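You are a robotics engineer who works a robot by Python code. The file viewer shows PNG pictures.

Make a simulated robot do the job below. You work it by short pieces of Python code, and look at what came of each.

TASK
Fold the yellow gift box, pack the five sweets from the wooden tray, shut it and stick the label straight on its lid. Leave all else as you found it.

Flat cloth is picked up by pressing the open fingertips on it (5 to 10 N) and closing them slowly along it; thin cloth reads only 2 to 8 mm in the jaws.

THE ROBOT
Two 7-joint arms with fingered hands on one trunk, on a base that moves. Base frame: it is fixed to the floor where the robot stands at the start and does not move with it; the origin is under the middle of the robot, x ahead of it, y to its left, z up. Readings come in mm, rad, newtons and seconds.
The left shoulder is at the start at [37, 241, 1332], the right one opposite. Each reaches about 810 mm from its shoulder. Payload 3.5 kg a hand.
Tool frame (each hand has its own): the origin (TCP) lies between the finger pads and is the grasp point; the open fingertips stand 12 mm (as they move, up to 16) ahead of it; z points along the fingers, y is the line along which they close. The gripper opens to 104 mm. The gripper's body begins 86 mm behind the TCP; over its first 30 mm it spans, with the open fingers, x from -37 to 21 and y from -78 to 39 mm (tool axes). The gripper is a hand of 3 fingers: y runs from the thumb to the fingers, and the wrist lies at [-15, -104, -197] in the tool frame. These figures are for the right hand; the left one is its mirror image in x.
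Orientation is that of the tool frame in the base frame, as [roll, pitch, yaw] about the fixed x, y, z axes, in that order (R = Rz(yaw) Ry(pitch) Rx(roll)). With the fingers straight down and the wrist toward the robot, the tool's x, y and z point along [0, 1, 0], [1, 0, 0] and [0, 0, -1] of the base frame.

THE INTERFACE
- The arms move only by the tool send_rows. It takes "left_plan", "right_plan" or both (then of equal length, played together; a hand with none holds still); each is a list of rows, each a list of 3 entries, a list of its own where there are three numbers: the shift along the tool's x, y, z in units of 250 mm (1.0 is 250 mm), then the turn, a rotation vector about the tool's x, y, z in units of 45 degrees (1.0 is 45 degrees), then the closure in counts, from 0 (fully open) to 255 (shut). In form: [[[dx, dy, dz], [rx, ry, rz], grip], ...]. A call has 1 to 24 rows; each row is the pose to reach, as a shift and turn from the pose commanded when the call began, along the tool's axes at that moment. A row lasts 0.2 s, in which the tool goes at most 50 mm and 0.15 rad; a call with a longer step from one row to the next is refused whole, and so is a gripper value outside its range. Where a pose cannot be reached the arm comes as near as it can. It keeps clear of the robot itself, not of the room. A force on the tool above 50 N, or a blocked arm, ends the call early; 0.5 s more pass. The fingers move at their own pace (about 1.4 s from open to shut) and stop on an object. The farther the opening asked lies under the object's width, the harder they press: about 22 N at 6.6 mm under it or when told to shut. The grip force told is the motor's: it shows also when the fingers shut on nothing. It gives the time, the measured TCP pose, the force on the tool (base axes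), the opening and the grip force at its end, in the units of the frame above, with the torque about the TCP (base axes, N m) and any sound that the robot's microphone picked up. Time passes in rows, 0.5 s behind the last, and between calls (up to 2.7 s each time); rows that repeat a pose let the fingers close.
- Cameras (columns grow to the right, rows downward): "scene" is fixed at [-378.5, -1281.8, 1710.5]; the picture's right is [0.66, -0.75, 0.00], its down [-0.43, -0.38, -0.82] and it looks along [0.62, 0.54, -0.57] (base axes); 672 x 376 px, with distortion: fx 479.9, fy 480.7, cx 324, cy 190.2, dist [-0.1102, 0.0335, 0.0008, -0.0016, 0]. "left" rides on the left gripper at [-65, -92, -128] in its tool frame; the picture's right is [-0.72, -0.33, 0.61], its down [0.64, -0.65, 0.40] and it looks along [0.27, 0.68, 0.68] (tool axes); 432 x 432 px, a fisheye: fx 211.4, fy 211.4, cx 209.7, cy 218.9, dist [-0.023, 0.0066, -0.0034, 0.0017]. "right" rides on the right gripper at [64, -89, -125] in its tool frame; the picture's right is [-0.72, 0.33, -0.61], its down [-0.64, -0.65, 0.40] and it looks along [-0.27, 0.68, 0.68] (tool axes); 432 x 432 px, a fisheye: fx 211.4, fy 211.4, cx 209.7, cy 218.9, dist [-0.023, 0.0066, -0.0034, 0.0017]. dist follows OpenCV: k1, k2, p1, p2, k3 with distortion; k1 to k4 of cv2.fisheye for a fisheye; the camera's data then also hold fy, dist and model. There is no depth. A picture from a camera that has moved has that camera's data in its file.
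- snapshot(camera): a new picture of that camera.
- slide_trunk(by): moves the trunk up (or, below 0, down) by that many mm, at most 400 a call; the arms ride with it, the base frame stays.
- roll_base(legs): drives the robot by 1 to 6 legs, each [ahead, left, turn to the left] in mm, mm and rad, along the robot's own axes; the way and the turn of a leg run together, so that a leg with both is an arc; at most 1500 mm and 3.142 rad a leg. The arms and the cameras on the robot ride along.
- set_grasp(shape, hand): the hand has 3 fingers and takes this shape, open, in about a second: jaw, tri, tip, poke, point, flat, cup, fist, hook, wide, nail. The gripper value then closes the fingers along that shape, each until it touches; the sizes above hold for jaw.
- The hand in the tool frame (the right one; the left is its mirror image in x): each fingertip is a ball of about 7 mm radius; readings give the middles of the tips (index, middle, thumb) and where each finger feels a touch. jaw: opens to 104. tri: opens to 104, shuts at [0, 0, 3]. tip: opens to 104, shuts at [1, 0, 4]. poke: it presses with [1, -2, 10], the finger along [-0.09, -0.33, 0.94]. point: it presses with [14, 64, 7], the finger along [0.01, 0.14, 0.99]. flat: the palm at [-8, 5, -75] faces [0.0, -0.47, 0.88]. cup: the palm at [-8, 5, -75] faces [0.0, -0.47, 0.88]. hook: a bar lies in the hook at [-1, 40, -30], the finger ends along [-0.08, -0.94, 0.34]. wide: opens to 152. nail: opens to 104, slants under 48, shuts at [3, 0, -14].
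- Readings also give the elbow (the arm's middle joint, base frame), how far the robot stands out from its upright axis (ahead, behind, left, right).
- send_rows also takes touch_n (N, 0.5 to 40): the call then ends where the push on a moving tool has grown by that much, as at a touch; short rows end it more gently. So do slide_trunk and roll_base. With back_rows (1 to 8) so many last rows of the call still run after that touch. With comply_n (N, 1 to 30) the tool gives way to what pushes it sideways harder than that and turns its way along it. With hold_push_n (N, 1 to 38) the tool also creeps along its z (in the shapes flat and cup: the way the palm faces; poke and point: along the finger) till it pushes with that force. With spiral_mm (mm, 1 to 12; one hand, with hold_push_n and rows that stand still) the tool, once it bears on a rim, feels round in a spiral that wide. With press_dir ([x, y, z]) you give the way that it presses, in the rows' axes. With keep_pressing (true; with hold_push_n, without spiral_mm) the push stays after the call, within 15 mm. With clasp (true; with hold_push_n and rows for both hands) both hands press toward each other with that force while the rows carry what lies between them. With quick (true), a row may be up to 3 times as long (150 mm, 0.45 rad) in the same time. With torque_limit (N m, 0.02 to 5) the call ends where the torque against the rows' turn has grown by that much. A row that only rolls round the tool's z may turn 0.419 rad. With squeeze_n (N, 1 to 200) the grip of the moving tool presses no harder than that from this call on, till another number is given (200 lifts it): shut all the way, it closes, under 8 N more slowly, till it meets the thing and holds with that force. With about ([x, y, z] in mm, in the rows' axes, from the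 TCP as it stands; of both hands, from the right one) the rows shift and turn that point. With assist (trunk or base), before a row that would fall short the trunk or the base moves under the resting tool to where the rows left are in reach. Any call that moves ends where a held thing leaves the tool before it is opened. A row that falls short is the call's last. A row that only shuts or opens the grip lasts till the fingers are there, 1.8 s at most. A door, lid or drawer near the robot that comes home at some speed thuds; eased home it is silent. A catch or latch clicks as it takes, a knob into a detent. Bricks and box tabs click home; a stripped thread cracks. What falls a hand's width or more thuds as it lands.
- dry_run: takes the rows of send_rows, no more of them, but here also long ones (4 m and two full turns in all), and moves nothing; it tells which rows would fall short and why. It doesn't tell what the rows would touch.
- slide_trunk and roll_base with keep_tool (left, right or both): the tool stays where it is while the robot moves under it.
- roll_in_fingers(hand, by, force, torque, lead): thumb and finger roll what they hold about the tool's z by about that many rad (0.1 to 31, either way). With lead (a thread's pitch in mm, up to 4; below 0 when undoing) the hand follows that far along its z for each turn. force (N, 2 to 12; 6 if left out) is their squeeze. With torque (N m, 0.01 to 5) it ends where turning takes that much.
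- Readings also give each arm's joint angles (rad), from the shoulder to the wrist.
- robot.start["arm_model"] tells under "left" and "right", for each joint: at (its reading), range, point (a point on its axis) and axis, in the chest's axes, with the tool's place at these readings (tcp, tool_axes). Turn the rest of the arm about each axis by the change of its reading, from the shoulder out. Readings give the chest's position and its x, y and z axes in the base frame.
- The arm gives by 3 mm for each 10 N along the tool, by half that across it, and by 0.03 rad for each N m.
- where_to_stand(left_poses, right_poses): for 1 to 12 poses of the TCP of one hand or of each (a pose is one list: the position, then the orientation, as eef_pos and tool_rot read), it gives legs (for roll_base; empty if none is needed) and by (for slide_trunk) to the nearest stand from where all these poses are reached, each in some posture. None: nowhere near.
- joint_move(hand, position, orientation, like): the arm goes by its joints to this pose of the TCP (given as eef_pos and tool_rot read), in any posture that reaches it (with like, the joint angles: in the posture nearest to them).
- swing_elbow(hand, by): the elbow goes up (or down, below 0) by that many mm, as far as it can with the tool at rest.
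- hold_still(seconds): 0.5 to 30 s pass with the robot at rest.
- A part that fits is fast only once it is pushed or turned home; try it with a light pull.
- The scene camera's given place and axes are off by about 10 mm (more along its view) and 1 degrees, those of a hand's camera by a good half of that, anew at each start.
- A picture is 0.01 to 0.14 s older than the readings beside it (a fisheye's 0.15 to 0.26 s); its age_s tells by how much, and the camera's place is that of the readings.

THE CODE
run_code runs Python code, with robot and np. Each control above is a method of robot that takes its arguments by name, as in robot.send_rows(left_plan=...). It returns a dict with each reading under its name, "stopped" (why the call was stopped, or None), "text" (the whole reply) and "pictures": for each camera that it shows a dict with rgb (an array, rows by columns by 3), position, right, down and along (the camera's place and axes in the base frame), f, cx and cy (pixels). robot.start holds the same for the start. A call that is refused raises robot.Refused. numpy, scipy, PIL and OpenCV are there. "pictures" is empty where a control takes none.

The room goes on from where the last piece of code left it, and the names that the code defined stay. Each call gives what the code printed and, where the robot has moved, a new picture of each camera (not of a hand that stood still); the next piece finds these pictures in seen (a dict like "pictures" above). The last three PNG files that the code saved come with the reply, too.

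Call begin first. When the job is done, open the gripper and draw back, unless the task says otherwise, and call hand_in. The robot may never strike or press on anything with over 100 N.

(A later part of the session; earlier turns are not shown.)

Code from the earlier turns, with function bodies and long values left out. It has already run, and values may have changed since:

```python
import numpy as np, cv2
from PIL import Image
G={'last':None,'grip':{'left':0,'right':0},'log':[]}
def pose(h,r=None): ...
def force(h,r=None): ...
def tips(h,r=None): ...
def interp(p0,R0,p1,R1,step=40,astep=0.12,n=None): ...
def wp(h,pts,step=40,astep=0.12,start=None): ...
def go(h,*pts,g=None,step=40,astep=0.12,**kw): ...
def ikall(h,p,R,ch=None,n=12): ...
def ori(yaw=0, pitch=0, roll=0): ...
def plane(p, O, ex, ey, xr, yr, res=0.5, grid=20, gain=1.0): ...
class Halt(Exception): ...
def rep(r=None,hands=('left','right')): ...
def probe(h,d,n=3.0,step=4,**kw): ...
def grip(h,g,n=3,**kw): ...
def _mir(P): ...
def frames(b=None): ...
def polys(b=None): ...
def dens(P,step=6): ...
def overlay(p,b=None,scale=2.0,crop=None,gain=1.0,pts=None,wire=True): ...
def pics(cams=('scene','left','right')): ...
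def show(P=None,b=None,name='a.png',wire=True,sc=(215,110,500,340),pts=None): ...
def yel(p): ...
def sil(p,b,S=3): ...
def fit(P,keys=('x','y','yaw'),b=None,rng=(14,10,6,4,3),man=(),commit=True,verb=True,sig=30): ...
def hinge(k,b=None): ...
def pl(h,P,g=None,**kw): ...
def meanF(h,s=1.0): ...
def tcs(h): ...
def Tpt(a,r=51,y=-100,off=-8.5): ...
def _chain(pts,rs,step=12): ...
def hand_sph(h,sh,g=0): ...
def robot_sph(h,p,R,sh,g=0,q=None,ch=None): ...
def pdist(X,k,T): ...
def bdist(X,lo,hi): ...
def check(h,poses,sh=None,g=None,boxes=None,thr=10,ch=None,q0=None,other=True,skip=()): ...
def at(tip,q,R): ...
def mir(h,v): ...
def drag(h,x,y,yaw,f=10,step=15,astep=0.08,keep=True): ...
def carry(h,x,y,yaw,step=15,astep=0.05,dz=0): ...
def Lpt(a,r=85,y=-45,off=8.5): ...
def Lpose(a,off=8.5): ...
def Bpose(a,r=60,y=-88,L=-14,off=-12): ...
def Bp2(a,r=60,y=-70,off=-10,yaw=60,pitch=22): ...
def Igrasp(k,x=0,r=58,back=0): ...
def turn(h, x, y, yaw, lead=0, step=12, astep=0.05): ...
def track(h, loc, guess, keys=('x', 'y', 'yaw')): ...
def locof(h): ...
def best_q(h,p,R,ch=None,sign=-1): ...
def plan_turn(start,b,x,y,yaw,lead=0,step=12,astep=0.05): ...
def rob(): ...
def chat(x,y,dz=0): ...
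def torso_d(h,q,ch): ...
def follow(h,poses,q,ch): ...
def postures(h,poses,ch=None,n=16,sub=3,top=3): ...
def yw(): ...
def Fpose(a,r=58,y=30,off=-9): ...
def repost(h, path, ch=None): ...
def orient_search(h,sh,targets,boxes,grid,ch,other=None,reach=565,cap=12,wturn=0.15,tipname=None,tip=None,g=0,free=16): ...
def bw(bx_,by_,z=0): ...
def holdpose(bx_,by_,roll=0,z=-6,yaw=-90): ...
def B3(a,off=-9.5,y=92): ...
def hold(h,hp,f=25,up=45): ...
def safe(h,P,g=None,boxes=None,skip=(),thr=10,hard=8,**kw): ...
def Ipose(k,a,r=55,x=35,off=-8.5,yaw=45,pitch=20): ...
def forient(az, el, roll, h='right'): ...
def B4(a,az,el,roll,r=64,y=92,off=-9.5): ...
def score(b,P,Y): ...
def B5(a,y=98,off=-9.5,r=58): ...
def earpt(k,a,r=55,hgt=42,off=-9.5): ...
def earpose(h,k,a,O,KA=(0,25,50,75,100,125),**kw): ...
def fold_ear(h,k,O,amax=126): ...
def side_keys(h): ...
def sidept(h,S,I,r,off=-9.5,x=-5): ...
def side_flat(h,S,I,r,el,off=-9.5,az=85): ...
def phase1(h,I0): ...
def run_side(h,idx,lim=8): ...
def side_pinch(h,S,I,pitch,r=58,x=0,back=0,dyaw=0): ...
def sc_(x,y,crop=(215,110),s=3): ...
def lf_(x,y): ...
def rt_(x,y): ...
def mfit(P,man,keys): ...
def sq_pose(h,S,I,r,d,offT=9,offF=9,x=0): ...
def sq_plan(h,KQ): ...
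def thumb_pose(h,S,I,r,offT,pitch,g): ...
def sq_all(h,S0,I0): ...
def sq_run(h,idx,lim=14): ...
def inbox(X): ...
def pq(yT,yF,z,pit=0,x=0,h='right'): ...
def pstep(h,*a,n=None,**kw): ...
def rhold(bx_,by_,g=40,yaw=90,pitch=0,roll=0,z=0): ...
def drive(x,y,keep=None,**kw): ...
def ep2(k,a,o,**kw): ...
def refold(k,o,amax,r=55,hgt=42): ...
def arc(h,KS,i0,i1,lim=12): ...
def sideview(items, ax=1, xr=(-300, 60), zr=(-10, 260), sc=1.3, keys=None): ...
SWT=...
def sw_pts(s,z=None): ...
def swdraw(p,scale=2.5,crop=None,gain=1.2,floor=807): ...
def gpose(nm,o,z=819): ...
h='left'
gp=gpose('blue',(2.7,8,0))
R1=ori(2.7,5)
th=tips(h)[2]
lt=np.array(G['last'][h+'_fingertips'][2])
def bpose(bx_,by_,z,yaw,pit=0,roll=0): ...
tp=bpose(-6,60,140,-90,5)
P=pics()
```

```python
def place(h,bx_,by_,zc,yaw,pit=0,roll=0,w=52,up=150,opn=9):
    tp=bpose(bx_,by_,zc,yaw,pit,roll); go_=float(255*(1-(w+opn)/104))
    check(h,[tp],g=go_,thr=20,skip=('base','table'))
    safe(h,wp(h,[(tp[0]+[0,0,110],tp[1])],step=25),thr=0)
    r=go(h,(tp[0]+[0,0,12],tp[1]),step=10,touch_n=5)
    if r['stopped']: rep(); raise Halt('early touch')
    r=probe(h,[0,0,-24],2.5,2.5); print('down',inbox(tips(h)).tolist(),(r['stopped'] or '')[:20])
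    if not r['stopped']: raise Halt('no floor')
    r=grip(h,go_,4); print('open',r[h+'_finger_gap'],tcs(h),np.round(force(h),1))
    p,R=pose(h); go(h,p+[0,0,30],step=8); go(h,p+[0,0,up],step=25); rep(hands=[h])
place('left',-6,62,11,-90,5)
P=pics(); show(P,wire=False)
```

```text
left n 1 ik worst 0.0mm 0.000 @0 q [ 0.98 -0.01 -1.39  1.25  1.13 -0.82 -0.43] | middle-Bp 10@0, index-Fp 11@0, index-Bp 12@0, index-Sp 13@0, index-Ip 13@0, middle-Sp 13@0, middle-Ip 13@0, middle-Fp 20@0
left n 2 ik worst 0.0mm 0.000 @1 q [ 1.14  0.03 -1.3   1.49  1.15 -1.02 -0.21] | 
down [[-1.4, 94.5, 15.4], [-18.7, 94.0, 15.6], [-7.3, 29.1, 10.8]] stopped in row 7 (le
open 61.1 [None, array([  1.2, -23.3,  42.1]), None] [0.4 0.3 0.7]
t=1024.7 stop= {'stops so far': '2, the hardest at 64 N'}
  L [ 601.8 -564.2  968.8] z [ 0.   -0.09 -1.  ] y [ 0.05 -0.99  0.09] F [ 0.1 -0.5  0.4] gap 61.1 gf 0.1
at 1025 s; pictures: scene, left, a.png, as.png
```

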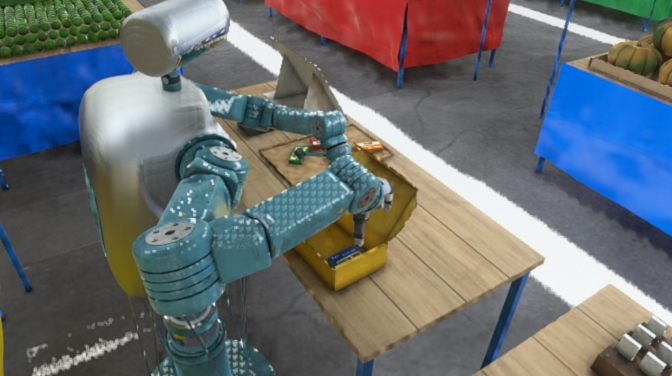

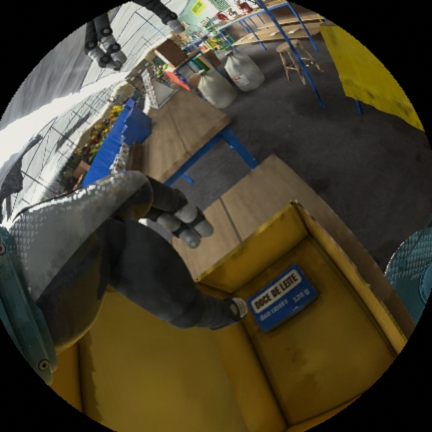

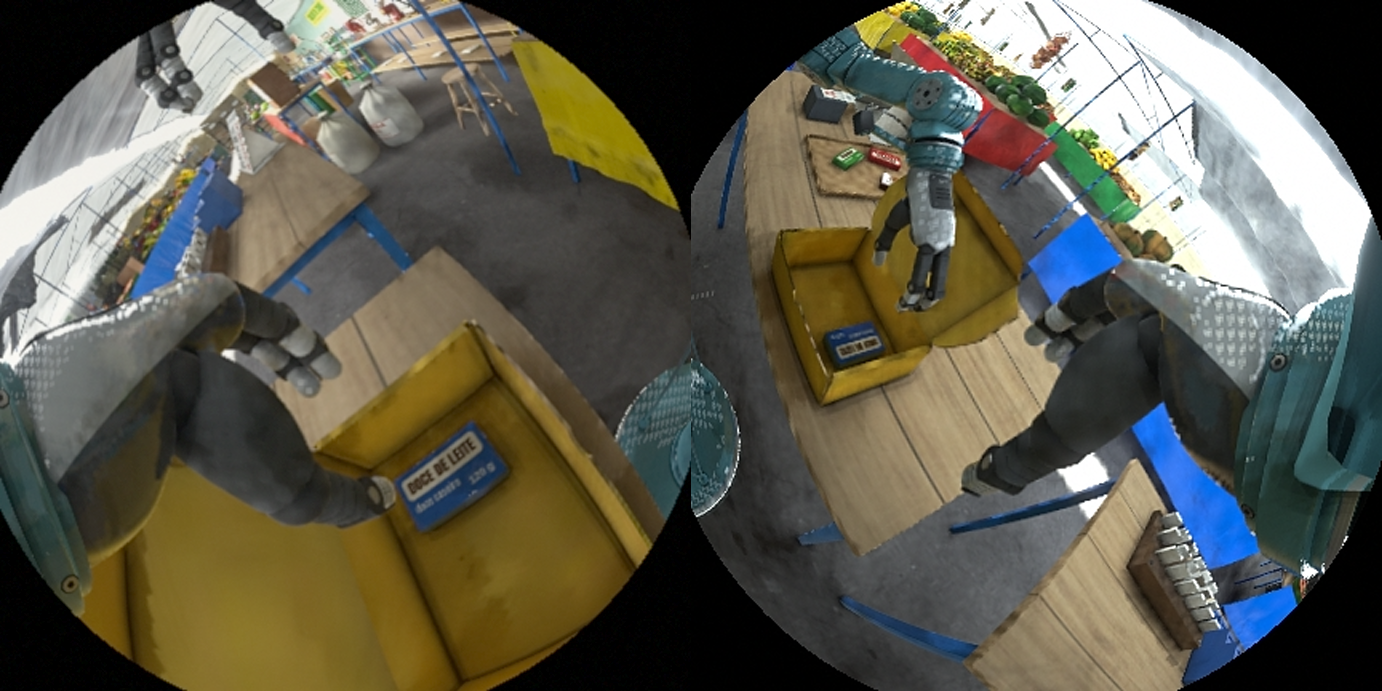

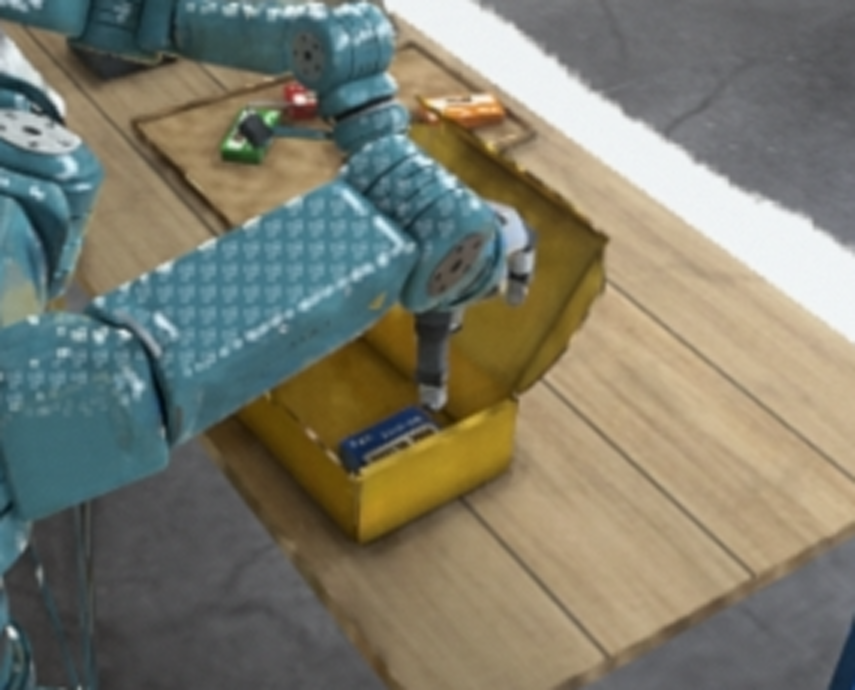

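```python
fit(P,('x','y','yaw','B','L')); del SWT['blue']
def park(h):
    s=1 if h=='left' else -1; a=rob(); return (np.array([a[0]+310,a[1]+s*370,1120.]),ori(-s*30,10))
safe('left',wp('left',[(np.array([560,-420,1030.]),ori(-87,5)),(np.array([540,-200,1060.]),ori(-60,5)),park('left')]),thr=30)
drive(200,-100); drive(303,40)
h='right'; o_=(70,4,-25); gp=gpose('orange',o_)
pth=wp(h,[(np.array([720,-200,1080.]),ori(50,5,-10)),(gp[0]+[-70,10,120],gp[1]),(gp[0]+[-15,5,55],gp[1])],step=30)
postures(h,pth[-4:]+[gp],sub=1)
safe(h,pth,g=85,thr=30)
rep(); P=pics(('right',)); Image.fromarray(swdraw(P['right'],4,(90,160,310,380))).save('a.png'); print(np.round(tips(h),1))
```

```text
fit {'x': 590.9, 'y': -507.4, 'yaw': -176.4, 'B': 85.8, 'L': -29.0} n 1078 med 0.58
left n 16 ik worst 2.6mm 0.014 @12 q [ 1.27  2.18 -1.06  2.41  2.12 -0.73 -0.37] | 
drive [ 2.01787e+02 -1.00336e+02 -1.00000e-03] None {'stops so far': '2, the hardest at 64 N'}
drive [3.03663e+02 3.47260e+01 4.00000e-03] None {'stops so far': '2, the hardest at 64 N'}
  right mar 0.50 torso 149 [ 0.92  0.44 -0.68  1.46 -2.2   1.07  2.35] -> [ 1.07  0.16 -0.72  0.53 -1.86  0.72  1.66]
  right mar 0.50 torso 156 [ 1.12  0.59 -1.05  1.46  1.11 -0.86 -0.64] -> [ 1.12  0.2  -0.96  0.53  1.49 -0.66 -1.46]
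  right mar 0.50 torso 153 [ 1.04  0.55 -0.92  1.46  1.05 -0.94 -0.69] -> [ 1.1   0.18 -0.86  0.53  1.4  -0.69 -1.47]
right n 18 ik worst 0.1mm 0.000 @17 q [ 1.11  0.38 -1.02  0.96  1.28 -0.73 -1.04] | 
t=1036.7 stop= {'stops so far': '2, the hardest at 64 N'}
  L [ 615.3  411.4 1119.7] z [ 0.15 -0.09 -0.98] y [ 0.85 -0.5   0.18] F [ 0.1 -0.8 -0.1] gap 61.1 gf 0.1
  R [ 977.7 -101.   878.2] z [ 0.42 -0.08 -0.9 ] y [0.34 0.94 0.07] F [ 0.8  0.7 -0.5] gap 71.1 gf 0.1
[[ 989.1  -60.3  875.8]
 [1002.9  -65.8  882.6]
 [ 964.  -140.9  872.6]]
at 1037 s; pictures: scene, right, left, a.png
```

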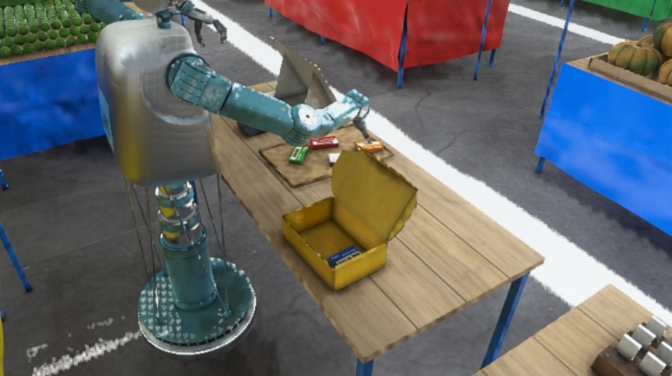

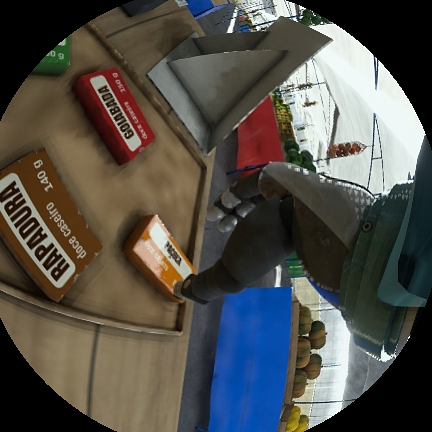

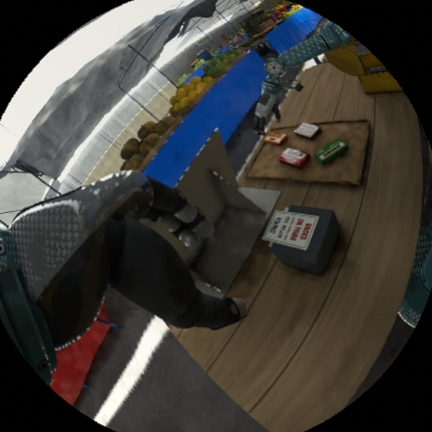

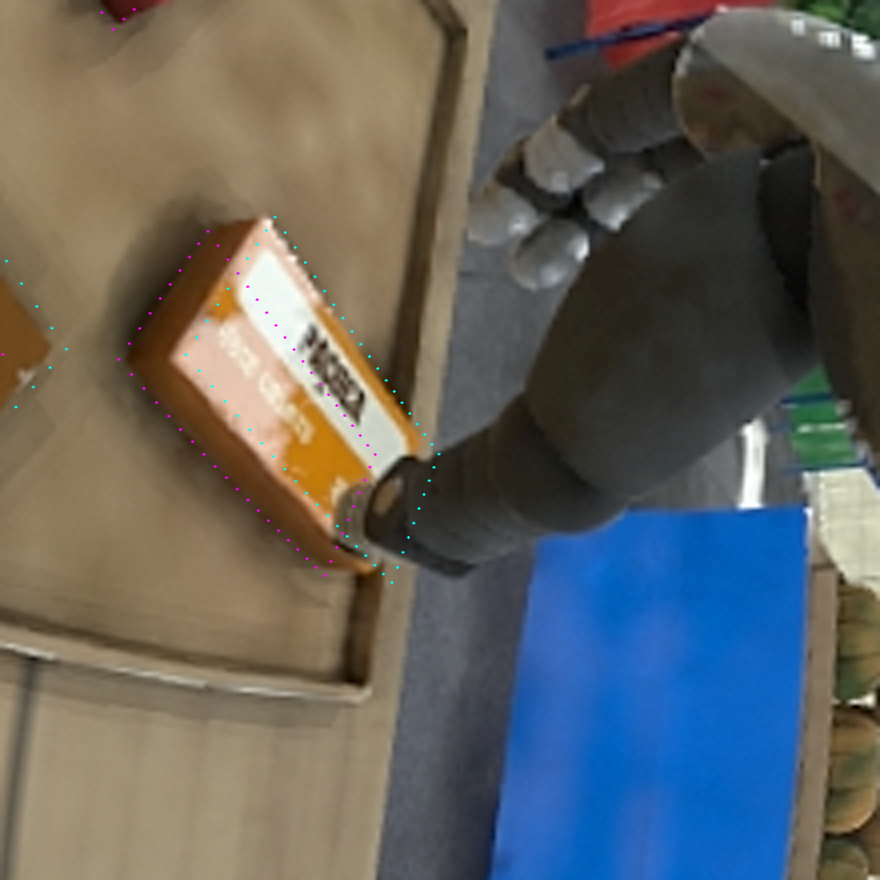

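```python
def pick(h,nm,o_,z=818,sq=10,lift=(-30,0,100)):
    gp=gpose(nm,o_,z)
    check(h,[gp],thr=12)
    r=go(h,(gp[0]+[0,0,28],gp[1]),step=15,touch_n=4)
    if r['stopped']: raise Halt('touch')
    r=go(h,gp,step=4,touch_n=3); print('down',np.round(tips(h),1).tolist(),tcs(h),(r['stopped'] or '')[:20])
    if r['stopped'] and pose(h)[0][2]>gp[0][2]+4: raise Halt('early touch')
    r=grip(h,255,5,squeeze_n=sq); print('grip',r[h+'_finger_gap'],r[h+'_grasp_force'],np.round(tips(h),1).tolist(),tcs(h))
    go(h,pose(h)[0]+[0,0,15],step=5); go(h,pose(h)[0]+lift,step=20); rep(hands=[h]); print(np.round(meanF(h),2))
SWT['orange'].update(c=(994,-106.5),top=829,W=44,L=94)
pick('right','orange',(70,1,-24))
```

```text
right n 1 ik worst 0.0mm 0.000 @0 q [ 1.14  0.15 -0.93  0.47  1.41 -0.7  -1.44] | index-tray 2@0, thumb-tray 4@0, middle-tray 9@0, index-table 9@0, thumb-table 11@0
down [[1003.7, -67.0, 817.7], [1017.8, -72.3, 824.1], [978.2, -147.6, 819.4]] [None, None, None] 
grip 42.9 10.1 [[997.2, -81.8, 815.1], [1011.4, -86.3, 822.3], [982.1, -139.1, 818.6]] [array([-2.3, -4.4,  0.3]), array([-1.1, -4.8, -0.3]), array([ 1.1,  4.6, -0.7])]
t=1046.0 stop= {'right_touch': [[6.3, 19.5, 4.0], [-10.6, 19.5, 4.1], [0.9, -30.6, 2.6]], 'stops so far': '2, the hardest at 64 N'}
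  R [ 960.6 -106.3  935. ] z [ 0.38 -0.13 -0.92] y [0.34 0.94 0.01] F [ 0.5  0.8 -0.8] gap 42.9 gf 10.3
[-0.02  0.24 -0.97]
at 1047 s; pictures: scene, right
```

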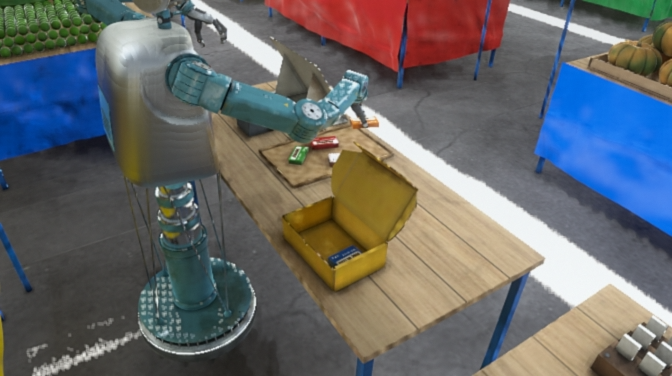

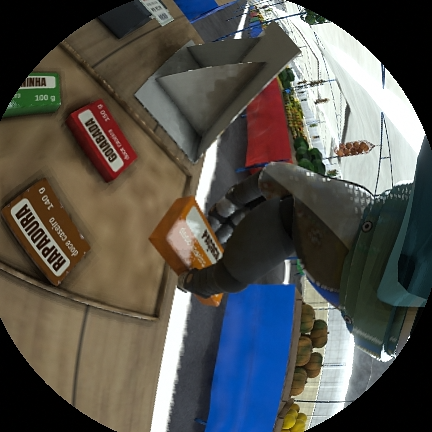

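```python
del SWT['orange']
ch=chat(130,-200)
for yy in (-58,-62):
    tp=bpose(-12,yy,13,90,1,-24); q=ikall('right',*tp,ch)[0][1]; check('right',[tp],g=120,ch=ch,q0=q,other=None,thr=25,skip=('base','table'))
safe(h,wp(h,[(np.array([800,-150,1000.]),ori(80,1,-24)),(np.array([730,-190,1010.]),ori(93,1,-24))],step=35),thr=30)
drive(160,0); drive(130,-200)
tp=bpose(-12,-60,150,90,1,-24); safe(h,wp(h,[tp],step=30),thr=30)
P=pics(('right','scene')); fit(P,('x','y','yaw','B','L')); show(P); rep()
```

```text
right n 1 ik worst 0.0mm 0.000 @0 q [ 0.67  1.01 -0.97  1.65  1.67 -0.74 -1.55] | index-Fm 12@0, middle-Bm 12@0, index-Im 15@0, index-Sm 15@0, middle-Im 15@0, middle-Sm 15@0, middle-Fm 15@0, index-Bm 17@0, cam-F 18@0
right n 1 ik worst 0.0mm 0.000 @0 q [ 0.68  1.   -0.97  1.66  1.66 -0.74 -1.54] | index-Fm 8@0, middle-Bm 8@0, index-Im 11@0, index-Sm 11@0, middle-Im 11@0, middle-Sm 11@0, middle-Fm 12@0, index-Bm 14@0, cam-F 18@0, body-Im 25@0, body-Sm 25@0
right n 9 ik worst 0.0mm 0.000 @0 q [ 0.95  1.26 -0.86  2.16  1.67 -0.96 -1.02] | 
drive [ 1.59443e+02  2.24300e+00 -2.00000e-03] None {'stops so far': '2, the hardest at 64 N'}
drive [ 1.29819e+02 -1.95729e+02 -6.00000e-03] None {'stops so far': '2, the hardest at 64 N'}
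right n 3 ik worst 0.0mm 0.000 @0 q [ 0.88  1.16 -0.9   1.91  1.69 -0.94 -1.26] | 
fit {'x': 591.1, 'y': -508.7, 'yaw': -176.8, 'B': 89.1, 'L': -34.1} n 603 med 0.54
t=1054.5 stop= {'right_touch': [[5.8, 19.8, 3.3], [-10.5, 20.3, 3.6], [0.3, -29.9, 3.4]], 'stops so far': '2, the hardest at 64 N'}
  L [ 444.2  175.3 1120.6] z [ 0.15 -0.09 -0.98] y [ 0.85 -0.5   0.18] F [0.1 0.3 0.2] gap 61.1 gf 0.2
  R [ 598.2 -445.8  954.8] z [ 0.4   0.04 -0.91] y [-0.06  1.    0.01] F [-0.2  0.3  0.1] gap 42.9 gf 9.4
at 1055 s; pictures: scene, right, left, a.png, as.png
```

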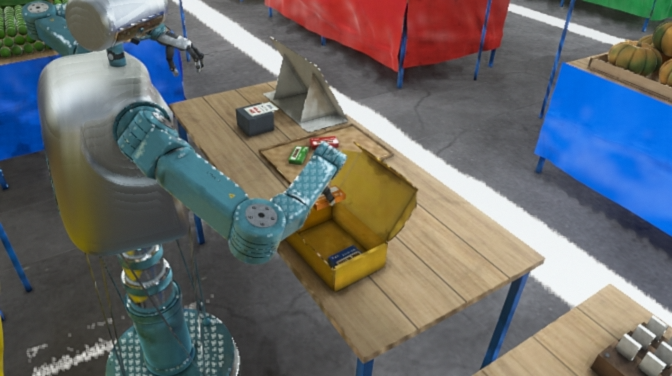

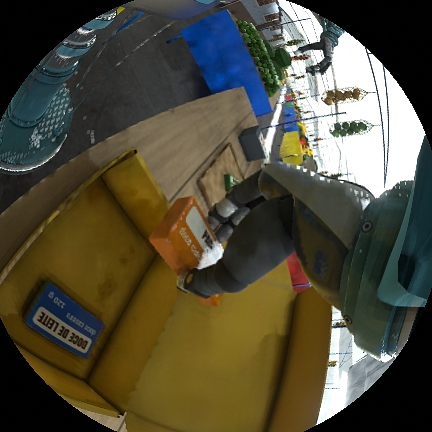

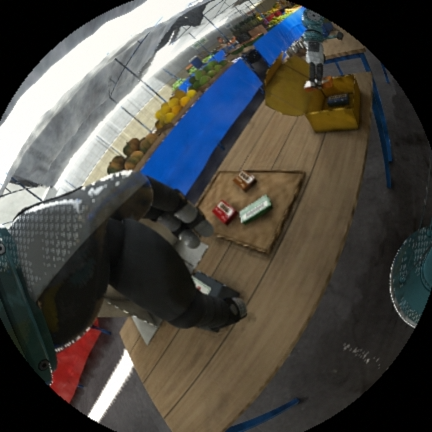

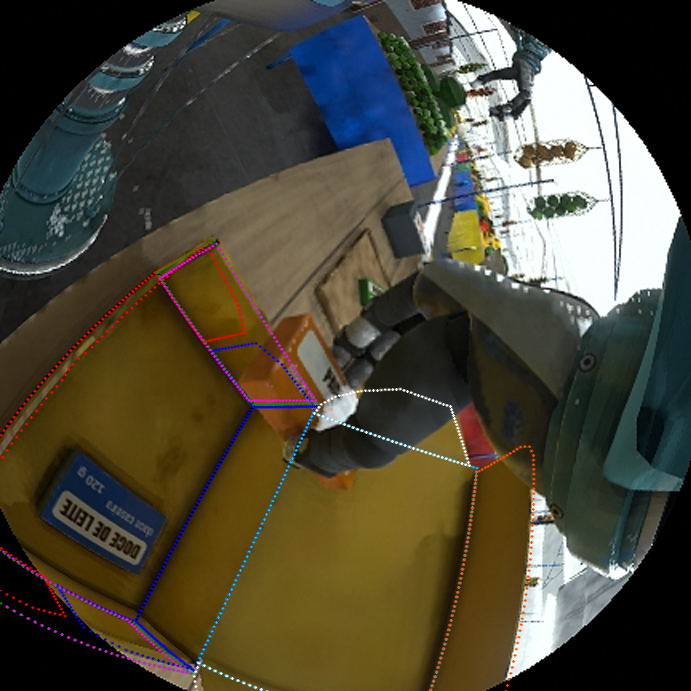

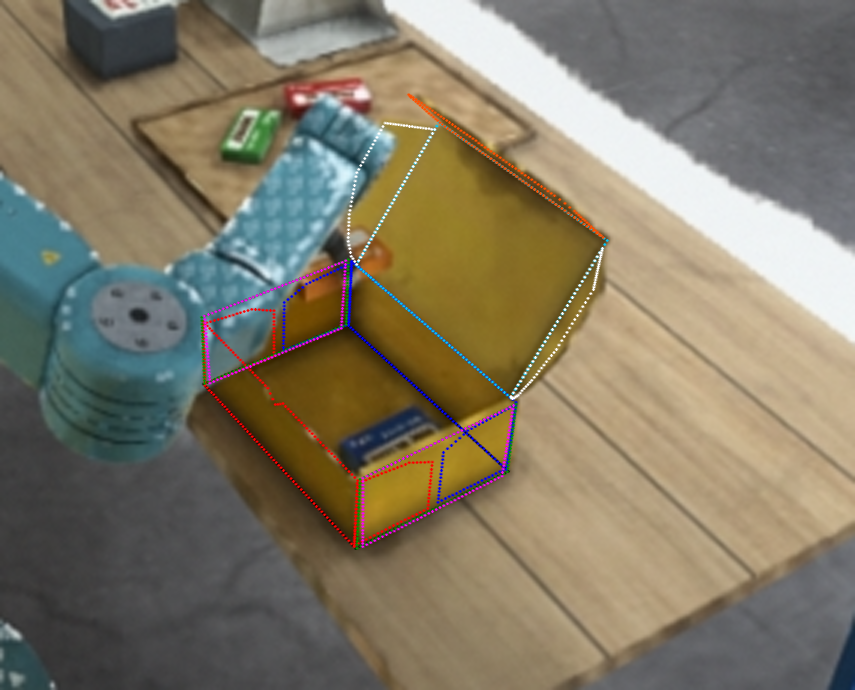

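```python
place('right',-12,-60,13,90,1,-24,w=46,opn=7)
P=pics(('right','scene')); fit(P,('x','y','yaw','L'))
def boxview(p,z=26,name='a.png',gain=1.4,res=0.35):
    R0,t0=frames()['base']; im=plane(p,bw(0,0,z),R0[:,1],-R0[:,0],(-150,150),(-110,110),res,20,gain)
    if name: Image.fromarray(im).save(name)
    return im
boxview(P['right'],24);
```

```text
right n 1 ik worst 0.0mm 0.000 @0 q [ 0.67  1.   -0.98  1.65  1.67 -0.73 -1.55] | index-Fm 10@0, middle-Bm 11@0, index-Im 13@0, index-Sm 13@0, middle-Im 13@0, middle-Sm 13@0, middle-Fm 14@0, index-Bm 15@0, cam-F 18@0
right n 2 ik worst 0.0mm 0.000 @1 q [ 0.82  1.14 -0.91  1.88  1.67 -0.89 -1.31] | 
down [[-6.9, -85.4, 12.3], [-21.5, -85.6, 19.1], [-11.3, -25.3, 14.3]] stopped in row 7 (ri
open 51.7 [None, array([-18.8,  29.5,  36.7]), None] [ 0.9 -1.3 -0.3]
t=1067.3 stop= {'stops so far': '2, the hardest at 64 N'}
  R [ 600.  -447.6  970.6] z [ 0.41  0.04 -0.91] y [-0.06  1.    0.02] F [-1.1 -0.5  0.1] gap 52.2 gf 0.0
fit {'x': 590.2, 'y': -506.6, 'yaw': -176.6, 'L': -34.9} n 676 med 0.61
at 1067 s; pictures: scene, right, a.png
```

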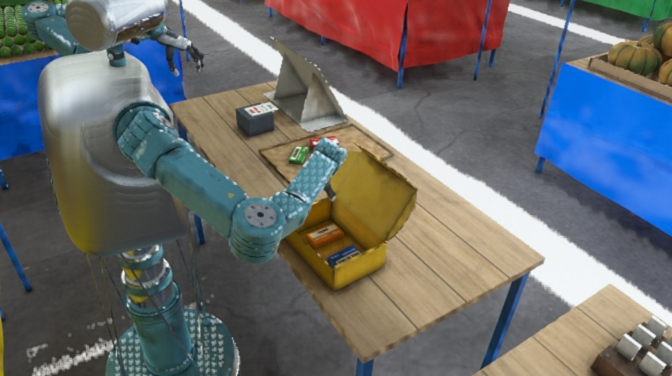

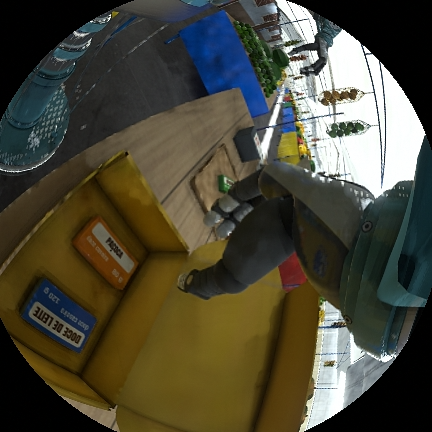

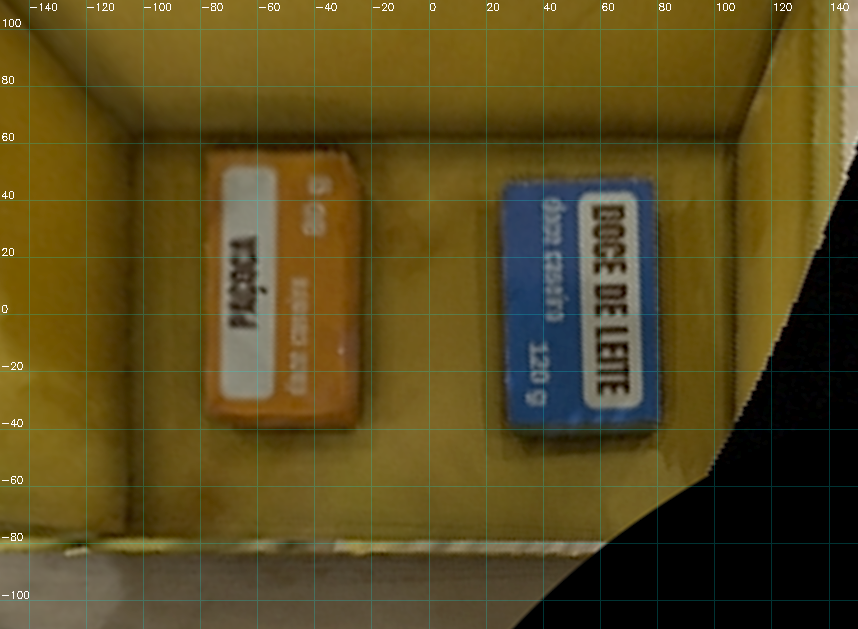

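```python
tp=bpose(-8,-3,12,90,0,0)
safe(h,wp(h,[(tp[0]+[0,0,120],tp[1])],step=25),g=238,thr=20)
grip(h,238,3,squeeze_n=200)
r=go(h,(tp[0]+[0,0,25],tp[1]),step=15,touch_n=3); r=go(h,tp,step=4,touch_n=2.5); print(inbox(tips(h)).tolist(),r['stopped'],tcs(h))
if not r['stopped']:
    r=pl(h,[pose(h)]*8,list(np.linspace(238,158,8))); print(inbox(tips(h)).tolist(),tcs(h),force(h))
    grip(h,225,3)
go(h,(tp[0]+[0,0,150],tp[1]),step=20)
P=pics(('right','scene')); fit(P,('x','y','yaw','L')); boxview(P['right'],23);
```

```text
right n 4 ik worst 0.0mm 0.000 @3 q [ 1.04  0.98 -0.93  1.44  1.85 -1.43 -1.32] | 
[[-3.2, -12.4, 18.2], [-19.8, -13.2, 18.2], [-10.0, 8.3, 17.9]] stopped in row 7 (right hand): the force on the tool changed by as much as was asked; the commanded pose now lies on the row's line, as far along as the tool got [None, array([ 0.2, 17.7,  4. ]), None]
fit {'x': 590.8, 'y': -505.2, 'yaw': -176.8, 'L': -33.4} n 575 med 0.6
at 1078 s; pictures: scene, right, a.png
```

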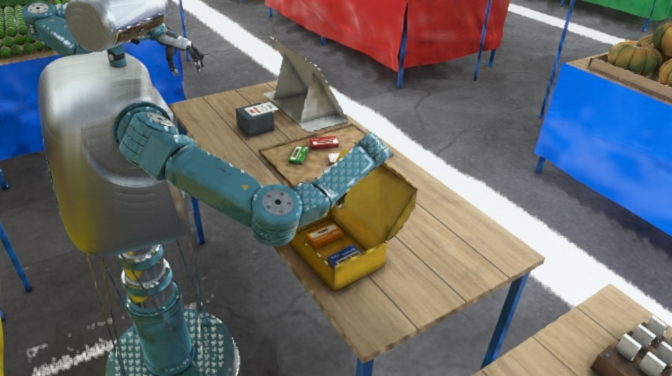

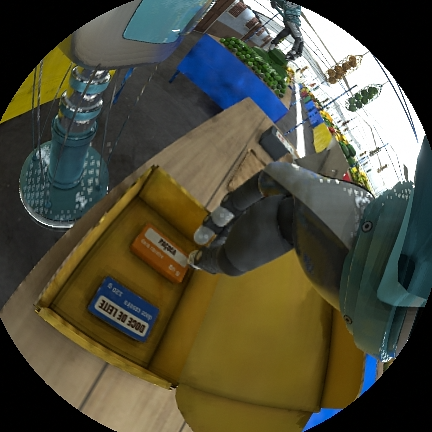

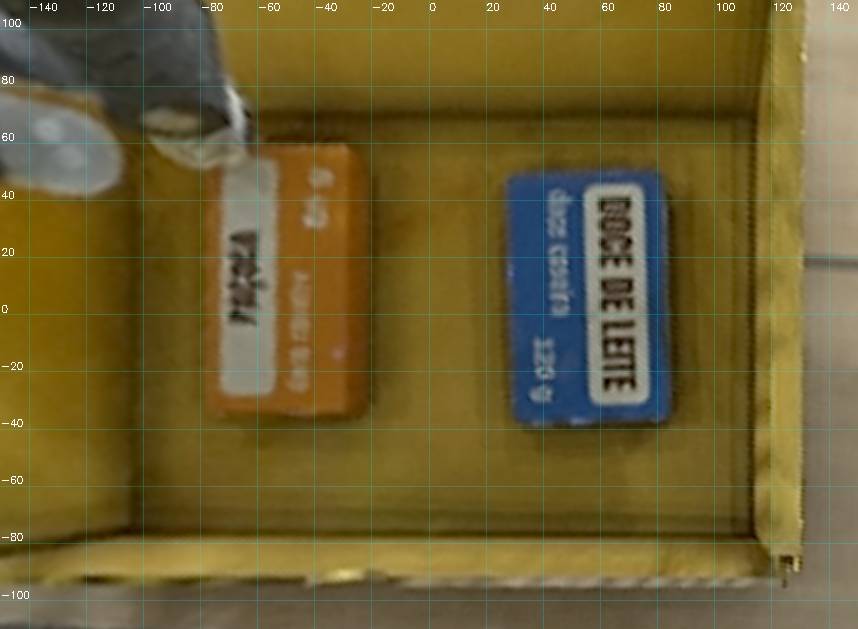

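```python
tp=bpose(-5,0,20,90,0,0)
r=go(h,(tp[0]+[0,0,25],tp[1]),step=20,touch_n=3,g=232); r=go(h,tp,step=4,touch_n=2.5); print(inbox(tips(h)).tolist(),r['stopped'],tcs(h))
for g_,z_ in ((210,19),(190,18),(172,17),(158,16)):
    g0=G['grip'][h]; r=pl(h,interp(*pose(h),*bpose(-5,0,z_,90),n=3),list(np.linspace(g0,g_,4)[1:])); print(g_,inbox(tips(h)).tolist(),tcs(h),np.round(force(h),1))
    if np.linalg.norm(force(h))>8: break
grip(h,205,3)
go(h,(tp[0]+[0,0,145],tp[1]),step=20)
P=pics(('right','scene')); fit(P,('x','y','yaw','L')); boxview(P['right'],23);
```

```text
[[-0.1, -11.7, 20.3], [-15.8, -10.9, 19.7], [-5.9, 13.1, 21.1]] None [None, None, None]
210 [[2.0, -15.9, 18.2], [-14.0, -15.8, 18.5], [-3.3, 17.1, 19.6]] [None, None, None] [ 0.5 -0.3  0.3]
190 [[0.4, -19.5, 19.4], [-15.4, -21.7, 19.4], [-5.0, 20.9, 21.2]] [None, array([-0. , 12.8,  0.7]), array([ 1. , -9.7,  0.6])] [-0.4 -1.1  3.2]
172 [[-0.9, -23.8, 17.1], [-17.5, -23.6, 17.9], [-6.5, 25.4, 18.2]] [None, array([ 0.1, 13.8,  1.1]), array([  0.4, -10.2,   2.6])] [-0.4 -1.2  4.6]
158 [[2.1, -25.7, 17.0], [-15.0, -28.3, 16.8], [-3.9, 30.0, 17.4]] [None, array([-1. , 12.6,  2.8]), array([ 1.1, -8.3,  2.6])] [ 0.3 -1.7  4.3]
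fit {'x': 592.1, 'y': -504.8, 'yaw': -177.2, 'L': -33.1} n 581 med 0.54
at 1093 s; pictures: scene, right, a.png
```

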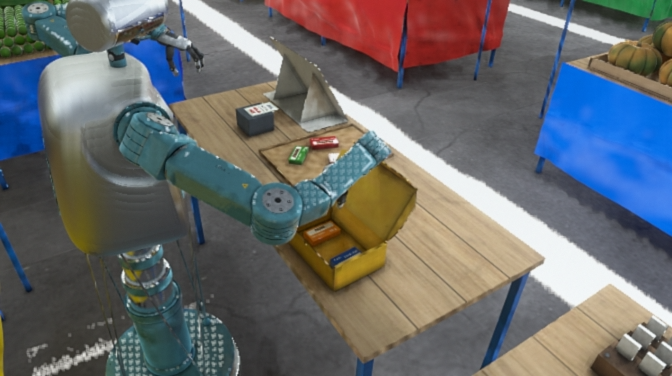

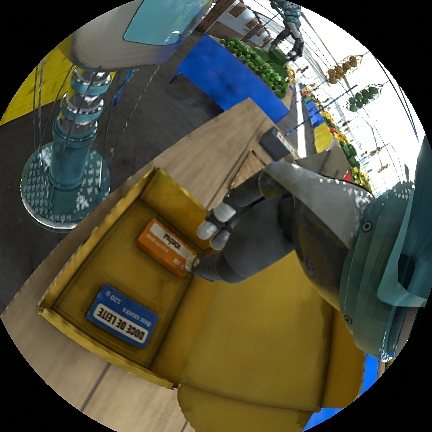

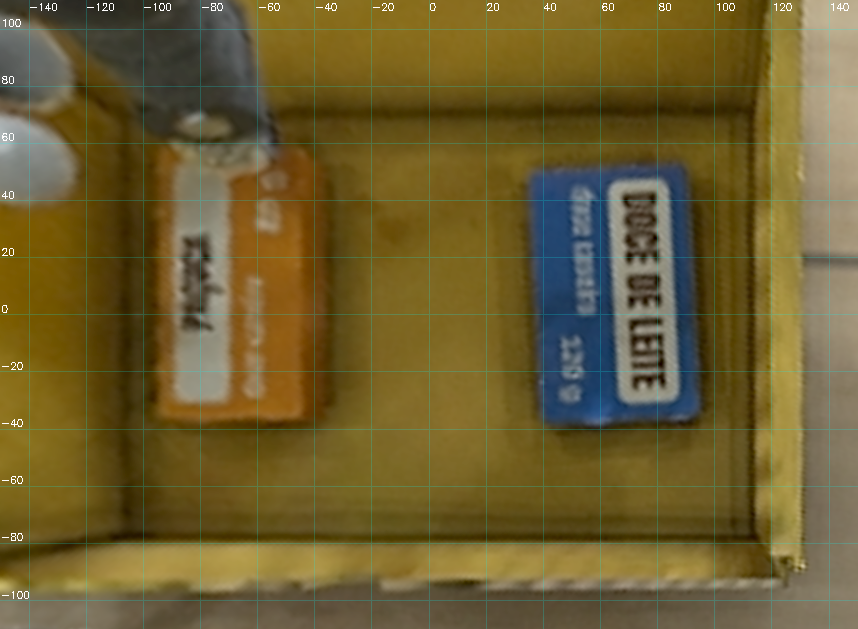

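```python
safe(h,wp(h,[(np.array([560,-480,1020.]),ori(70,0)),(np.array([560,-350,1030.]),ori(10,0))],step=35),g=0,thr=30)
drive(150,-50); drive(260,-20)
gp=gpose('brown',(-26,0,0))
safe(h,wp(h,[(gp[0]+[-30,0,130],gp[1]),(gp[0]+[0,0,55],gp[1])],step=30),g=0,thr=30)
rep(); P=pics(('right',)); Image.fromarray(swdraw(P['right'],4,(90,160,310,380))).save('a.png'); print(np.round(tips(h),1))
```

```text
right n 13 ik worst 0.0mm 0.000 @12 q [ 1.24  0.84 -1.09  2.36  0.85 -1.63  1.14] | 
drive [ 1.48787e+02 -4.93590e+01  3.00000e-03] None {'stops so far': '2, the hardest at 64 N'}
drive [ 2.61445e+02 -2.05250e+01  1.00000e-03] None {'stops so far': '2, the hardest at 64 N'}
right n 9 ik worst 0.0mm 0.000 @0 q [ 1.21  0.27 -1.36  1.29  0.47 -1.45  1.5 ] | 
t=1101.5 stop= {'stops so far': '2, the hardest at 64 N'}
  L [ 573.4  350.  1121.1] z [ 0.15 -0.09 -0.98] y [ 0.85 -0.5   0.18] F [-0.3 -0.1  0.6] gap 61.1 gf 0.1
  R [ 862.  -129.3  880.2] z [ 0.  0. -1.] y [ 0.9  -0.44 -0.  ] F [-0.2 -0.2  0.1] gap 103.2 gf 0.1
[[ 916.1 -148.8  877. ]
 [ 909.7 -165.5  876.6]
 [ 808.2 -102.9  878.2]]
at 1102 s; pictures: scene, right, left, a.png
```

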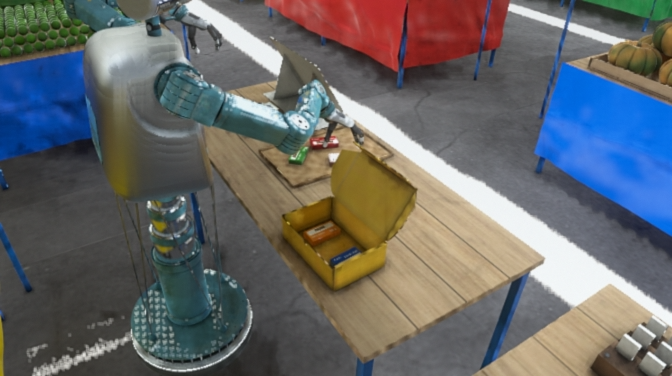

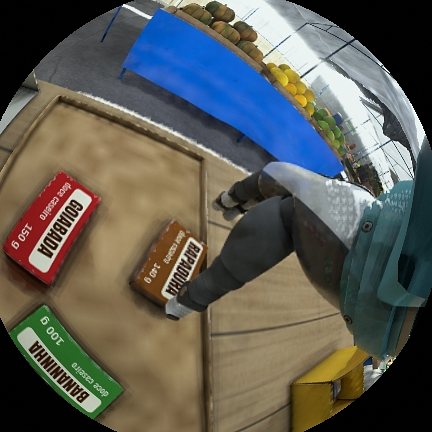

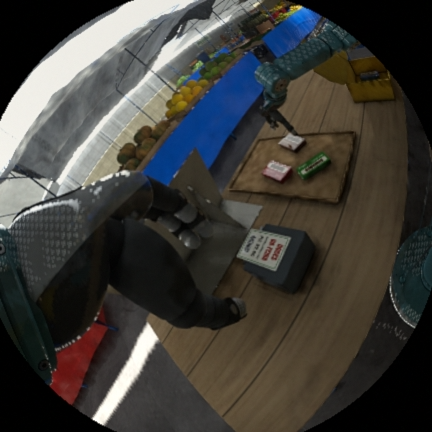

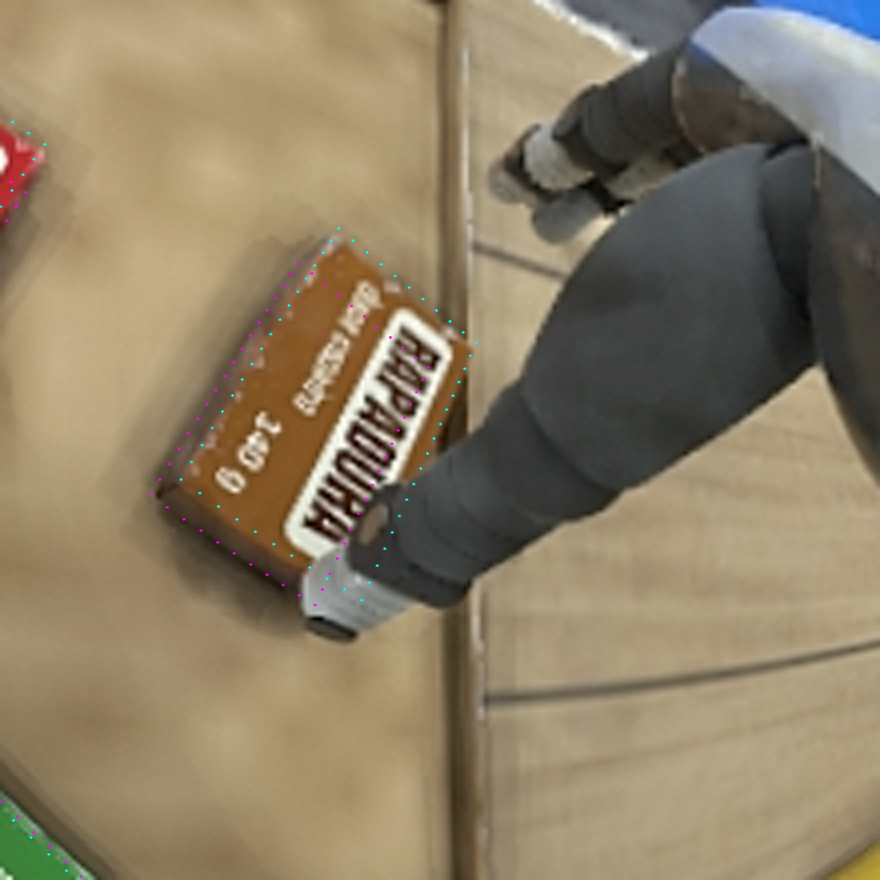

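```python
SWT['brown'].update(c=(862,-126))
pick('right','brown',(-26,0,0),z=818,sq=11)
```

```text
right n 1 ik worst 0.1mm 0.000 @0 q [ 1.06  0.19 -1.25  1.13  0.3  -1.34  1.44] | index-tray 4@0, middle-tray 4@0, thumb-tray 5@0, index-table 11@0, middle-table 11@0
down [[916.9, -144.1, 818.1], [910.7, -160.8, 817.8], [808.7, -99.0, 819.1]] [array([-8.6,  4.1,  7.5]), None, None] 
grip 88.8 11.1 [[912.7, -142.9, 817.0], [903.6, -157.0, 817.5], [817.1, -102.9, 818.1]] [array([-7.5,  3.4,  8. ]), array([-5.4,  1.8,  0.5]), array([ 4.2, -2.3,  3.5])]
t=1109.4 stop= {'right_touch': [[6.3, 45.1, -2.7], [-9.9, 45.8, 4.2], [-0.3, -44.8, -0.3]], 'stops so far': '2, the hardest at 64 N'}
  R [ 831.5 -125.7  934.6] z [ 0. -0. -1.] y [ 0.9  -0.43  0.  ] F [-0.6 -0.9 -1.3] gap 88.8 gf 10.7
[ 0.05 -0.02 -1.38]
at 1110 s; pictures: scene, right
```

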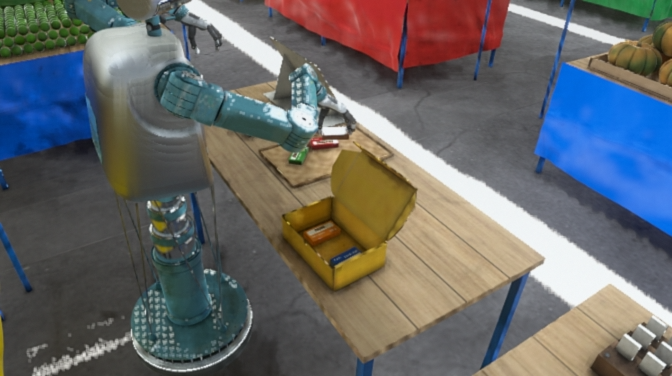

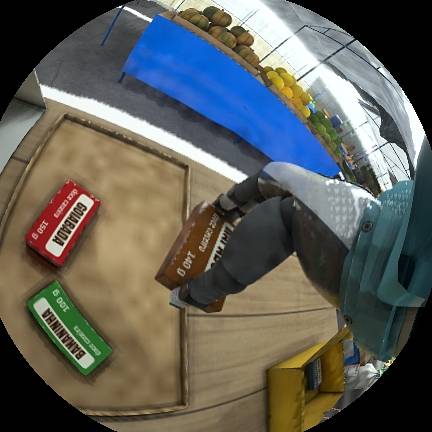

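```python
del SWT['brown']
safe(h,wp(h,[(np.array([740,-220,1000.]),ori(3,0))],step=35),thr=30)
drive(100,-50); drive(95,-270)
tp=bpose(-3,-6.5,150,0); safe(h,wp(h,[tp],step=30),thr=30)
P=pics(('right','scene')); fit(P,('x','y','yaw','L')); show(P,sc=None)
place('right',-3,-6.5,13,0,0,0,w=91,opn=8)
P=pics(('right','scene')); boxview(P['right'],24,'b.png');
```

```text
right n 5 ik worst 0.0mm 0.000 @0 q [ 1.18  0.91 -1.11  2.17  0.78 -1.48  1.08] | 
drive [ 9.8094e+01 -5.1573e+01  1.0000e-03] None {'stops so far': '2, the hardest at 64 N'}
drive [ 9.27740e+01 -2.70337e+02  2.00000e-03] None {'stops so far': '2, the hardest at 64 N'}
right n 2 ik worst 0.0mm 0.000 @0 q [ 1.05  0.93 -1.08  2.05  0.71 -1.33  0.98] | 
fit {'x': 591.5, 'y': -502.5, 'yaw': -176.8, 'L': -34.0} n 753 med 0.76
right n 1 ik worst 0.0mm 0.000 @0 q [ 0.81  0.83 -1.17  1.81  0.42 -1.04  1.03] | middle-B 15@0, index-B 15@0, thumb-F 19@0
right n 2 ik worst 0.0mm 0.000 @0 q [ 0.98  0.91 -1.09  2.02  0.64 -1.28  0.98] | 
down [[-54.0, -13.5, 14.8], [-52.2, 2.8, 15.0], [48.5, -8.9, 15.9]] stopped in row 7 (ri
open 96.5 [None, None, None] [ 0.4 -0.5 -0.1]
t=1129.0 stop= {'stops so far': '2, the hardest at 64 N'}
  R [ 593.4 -496.8  971.4] z [-0. -0. -1.] y [ 1.    0.06 -0.  ] F [-0.3 -0.2  0.4] gap 96.5 gf 0.0
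at 1129 s; pictures: scene, right, left, a.png, b.png
```

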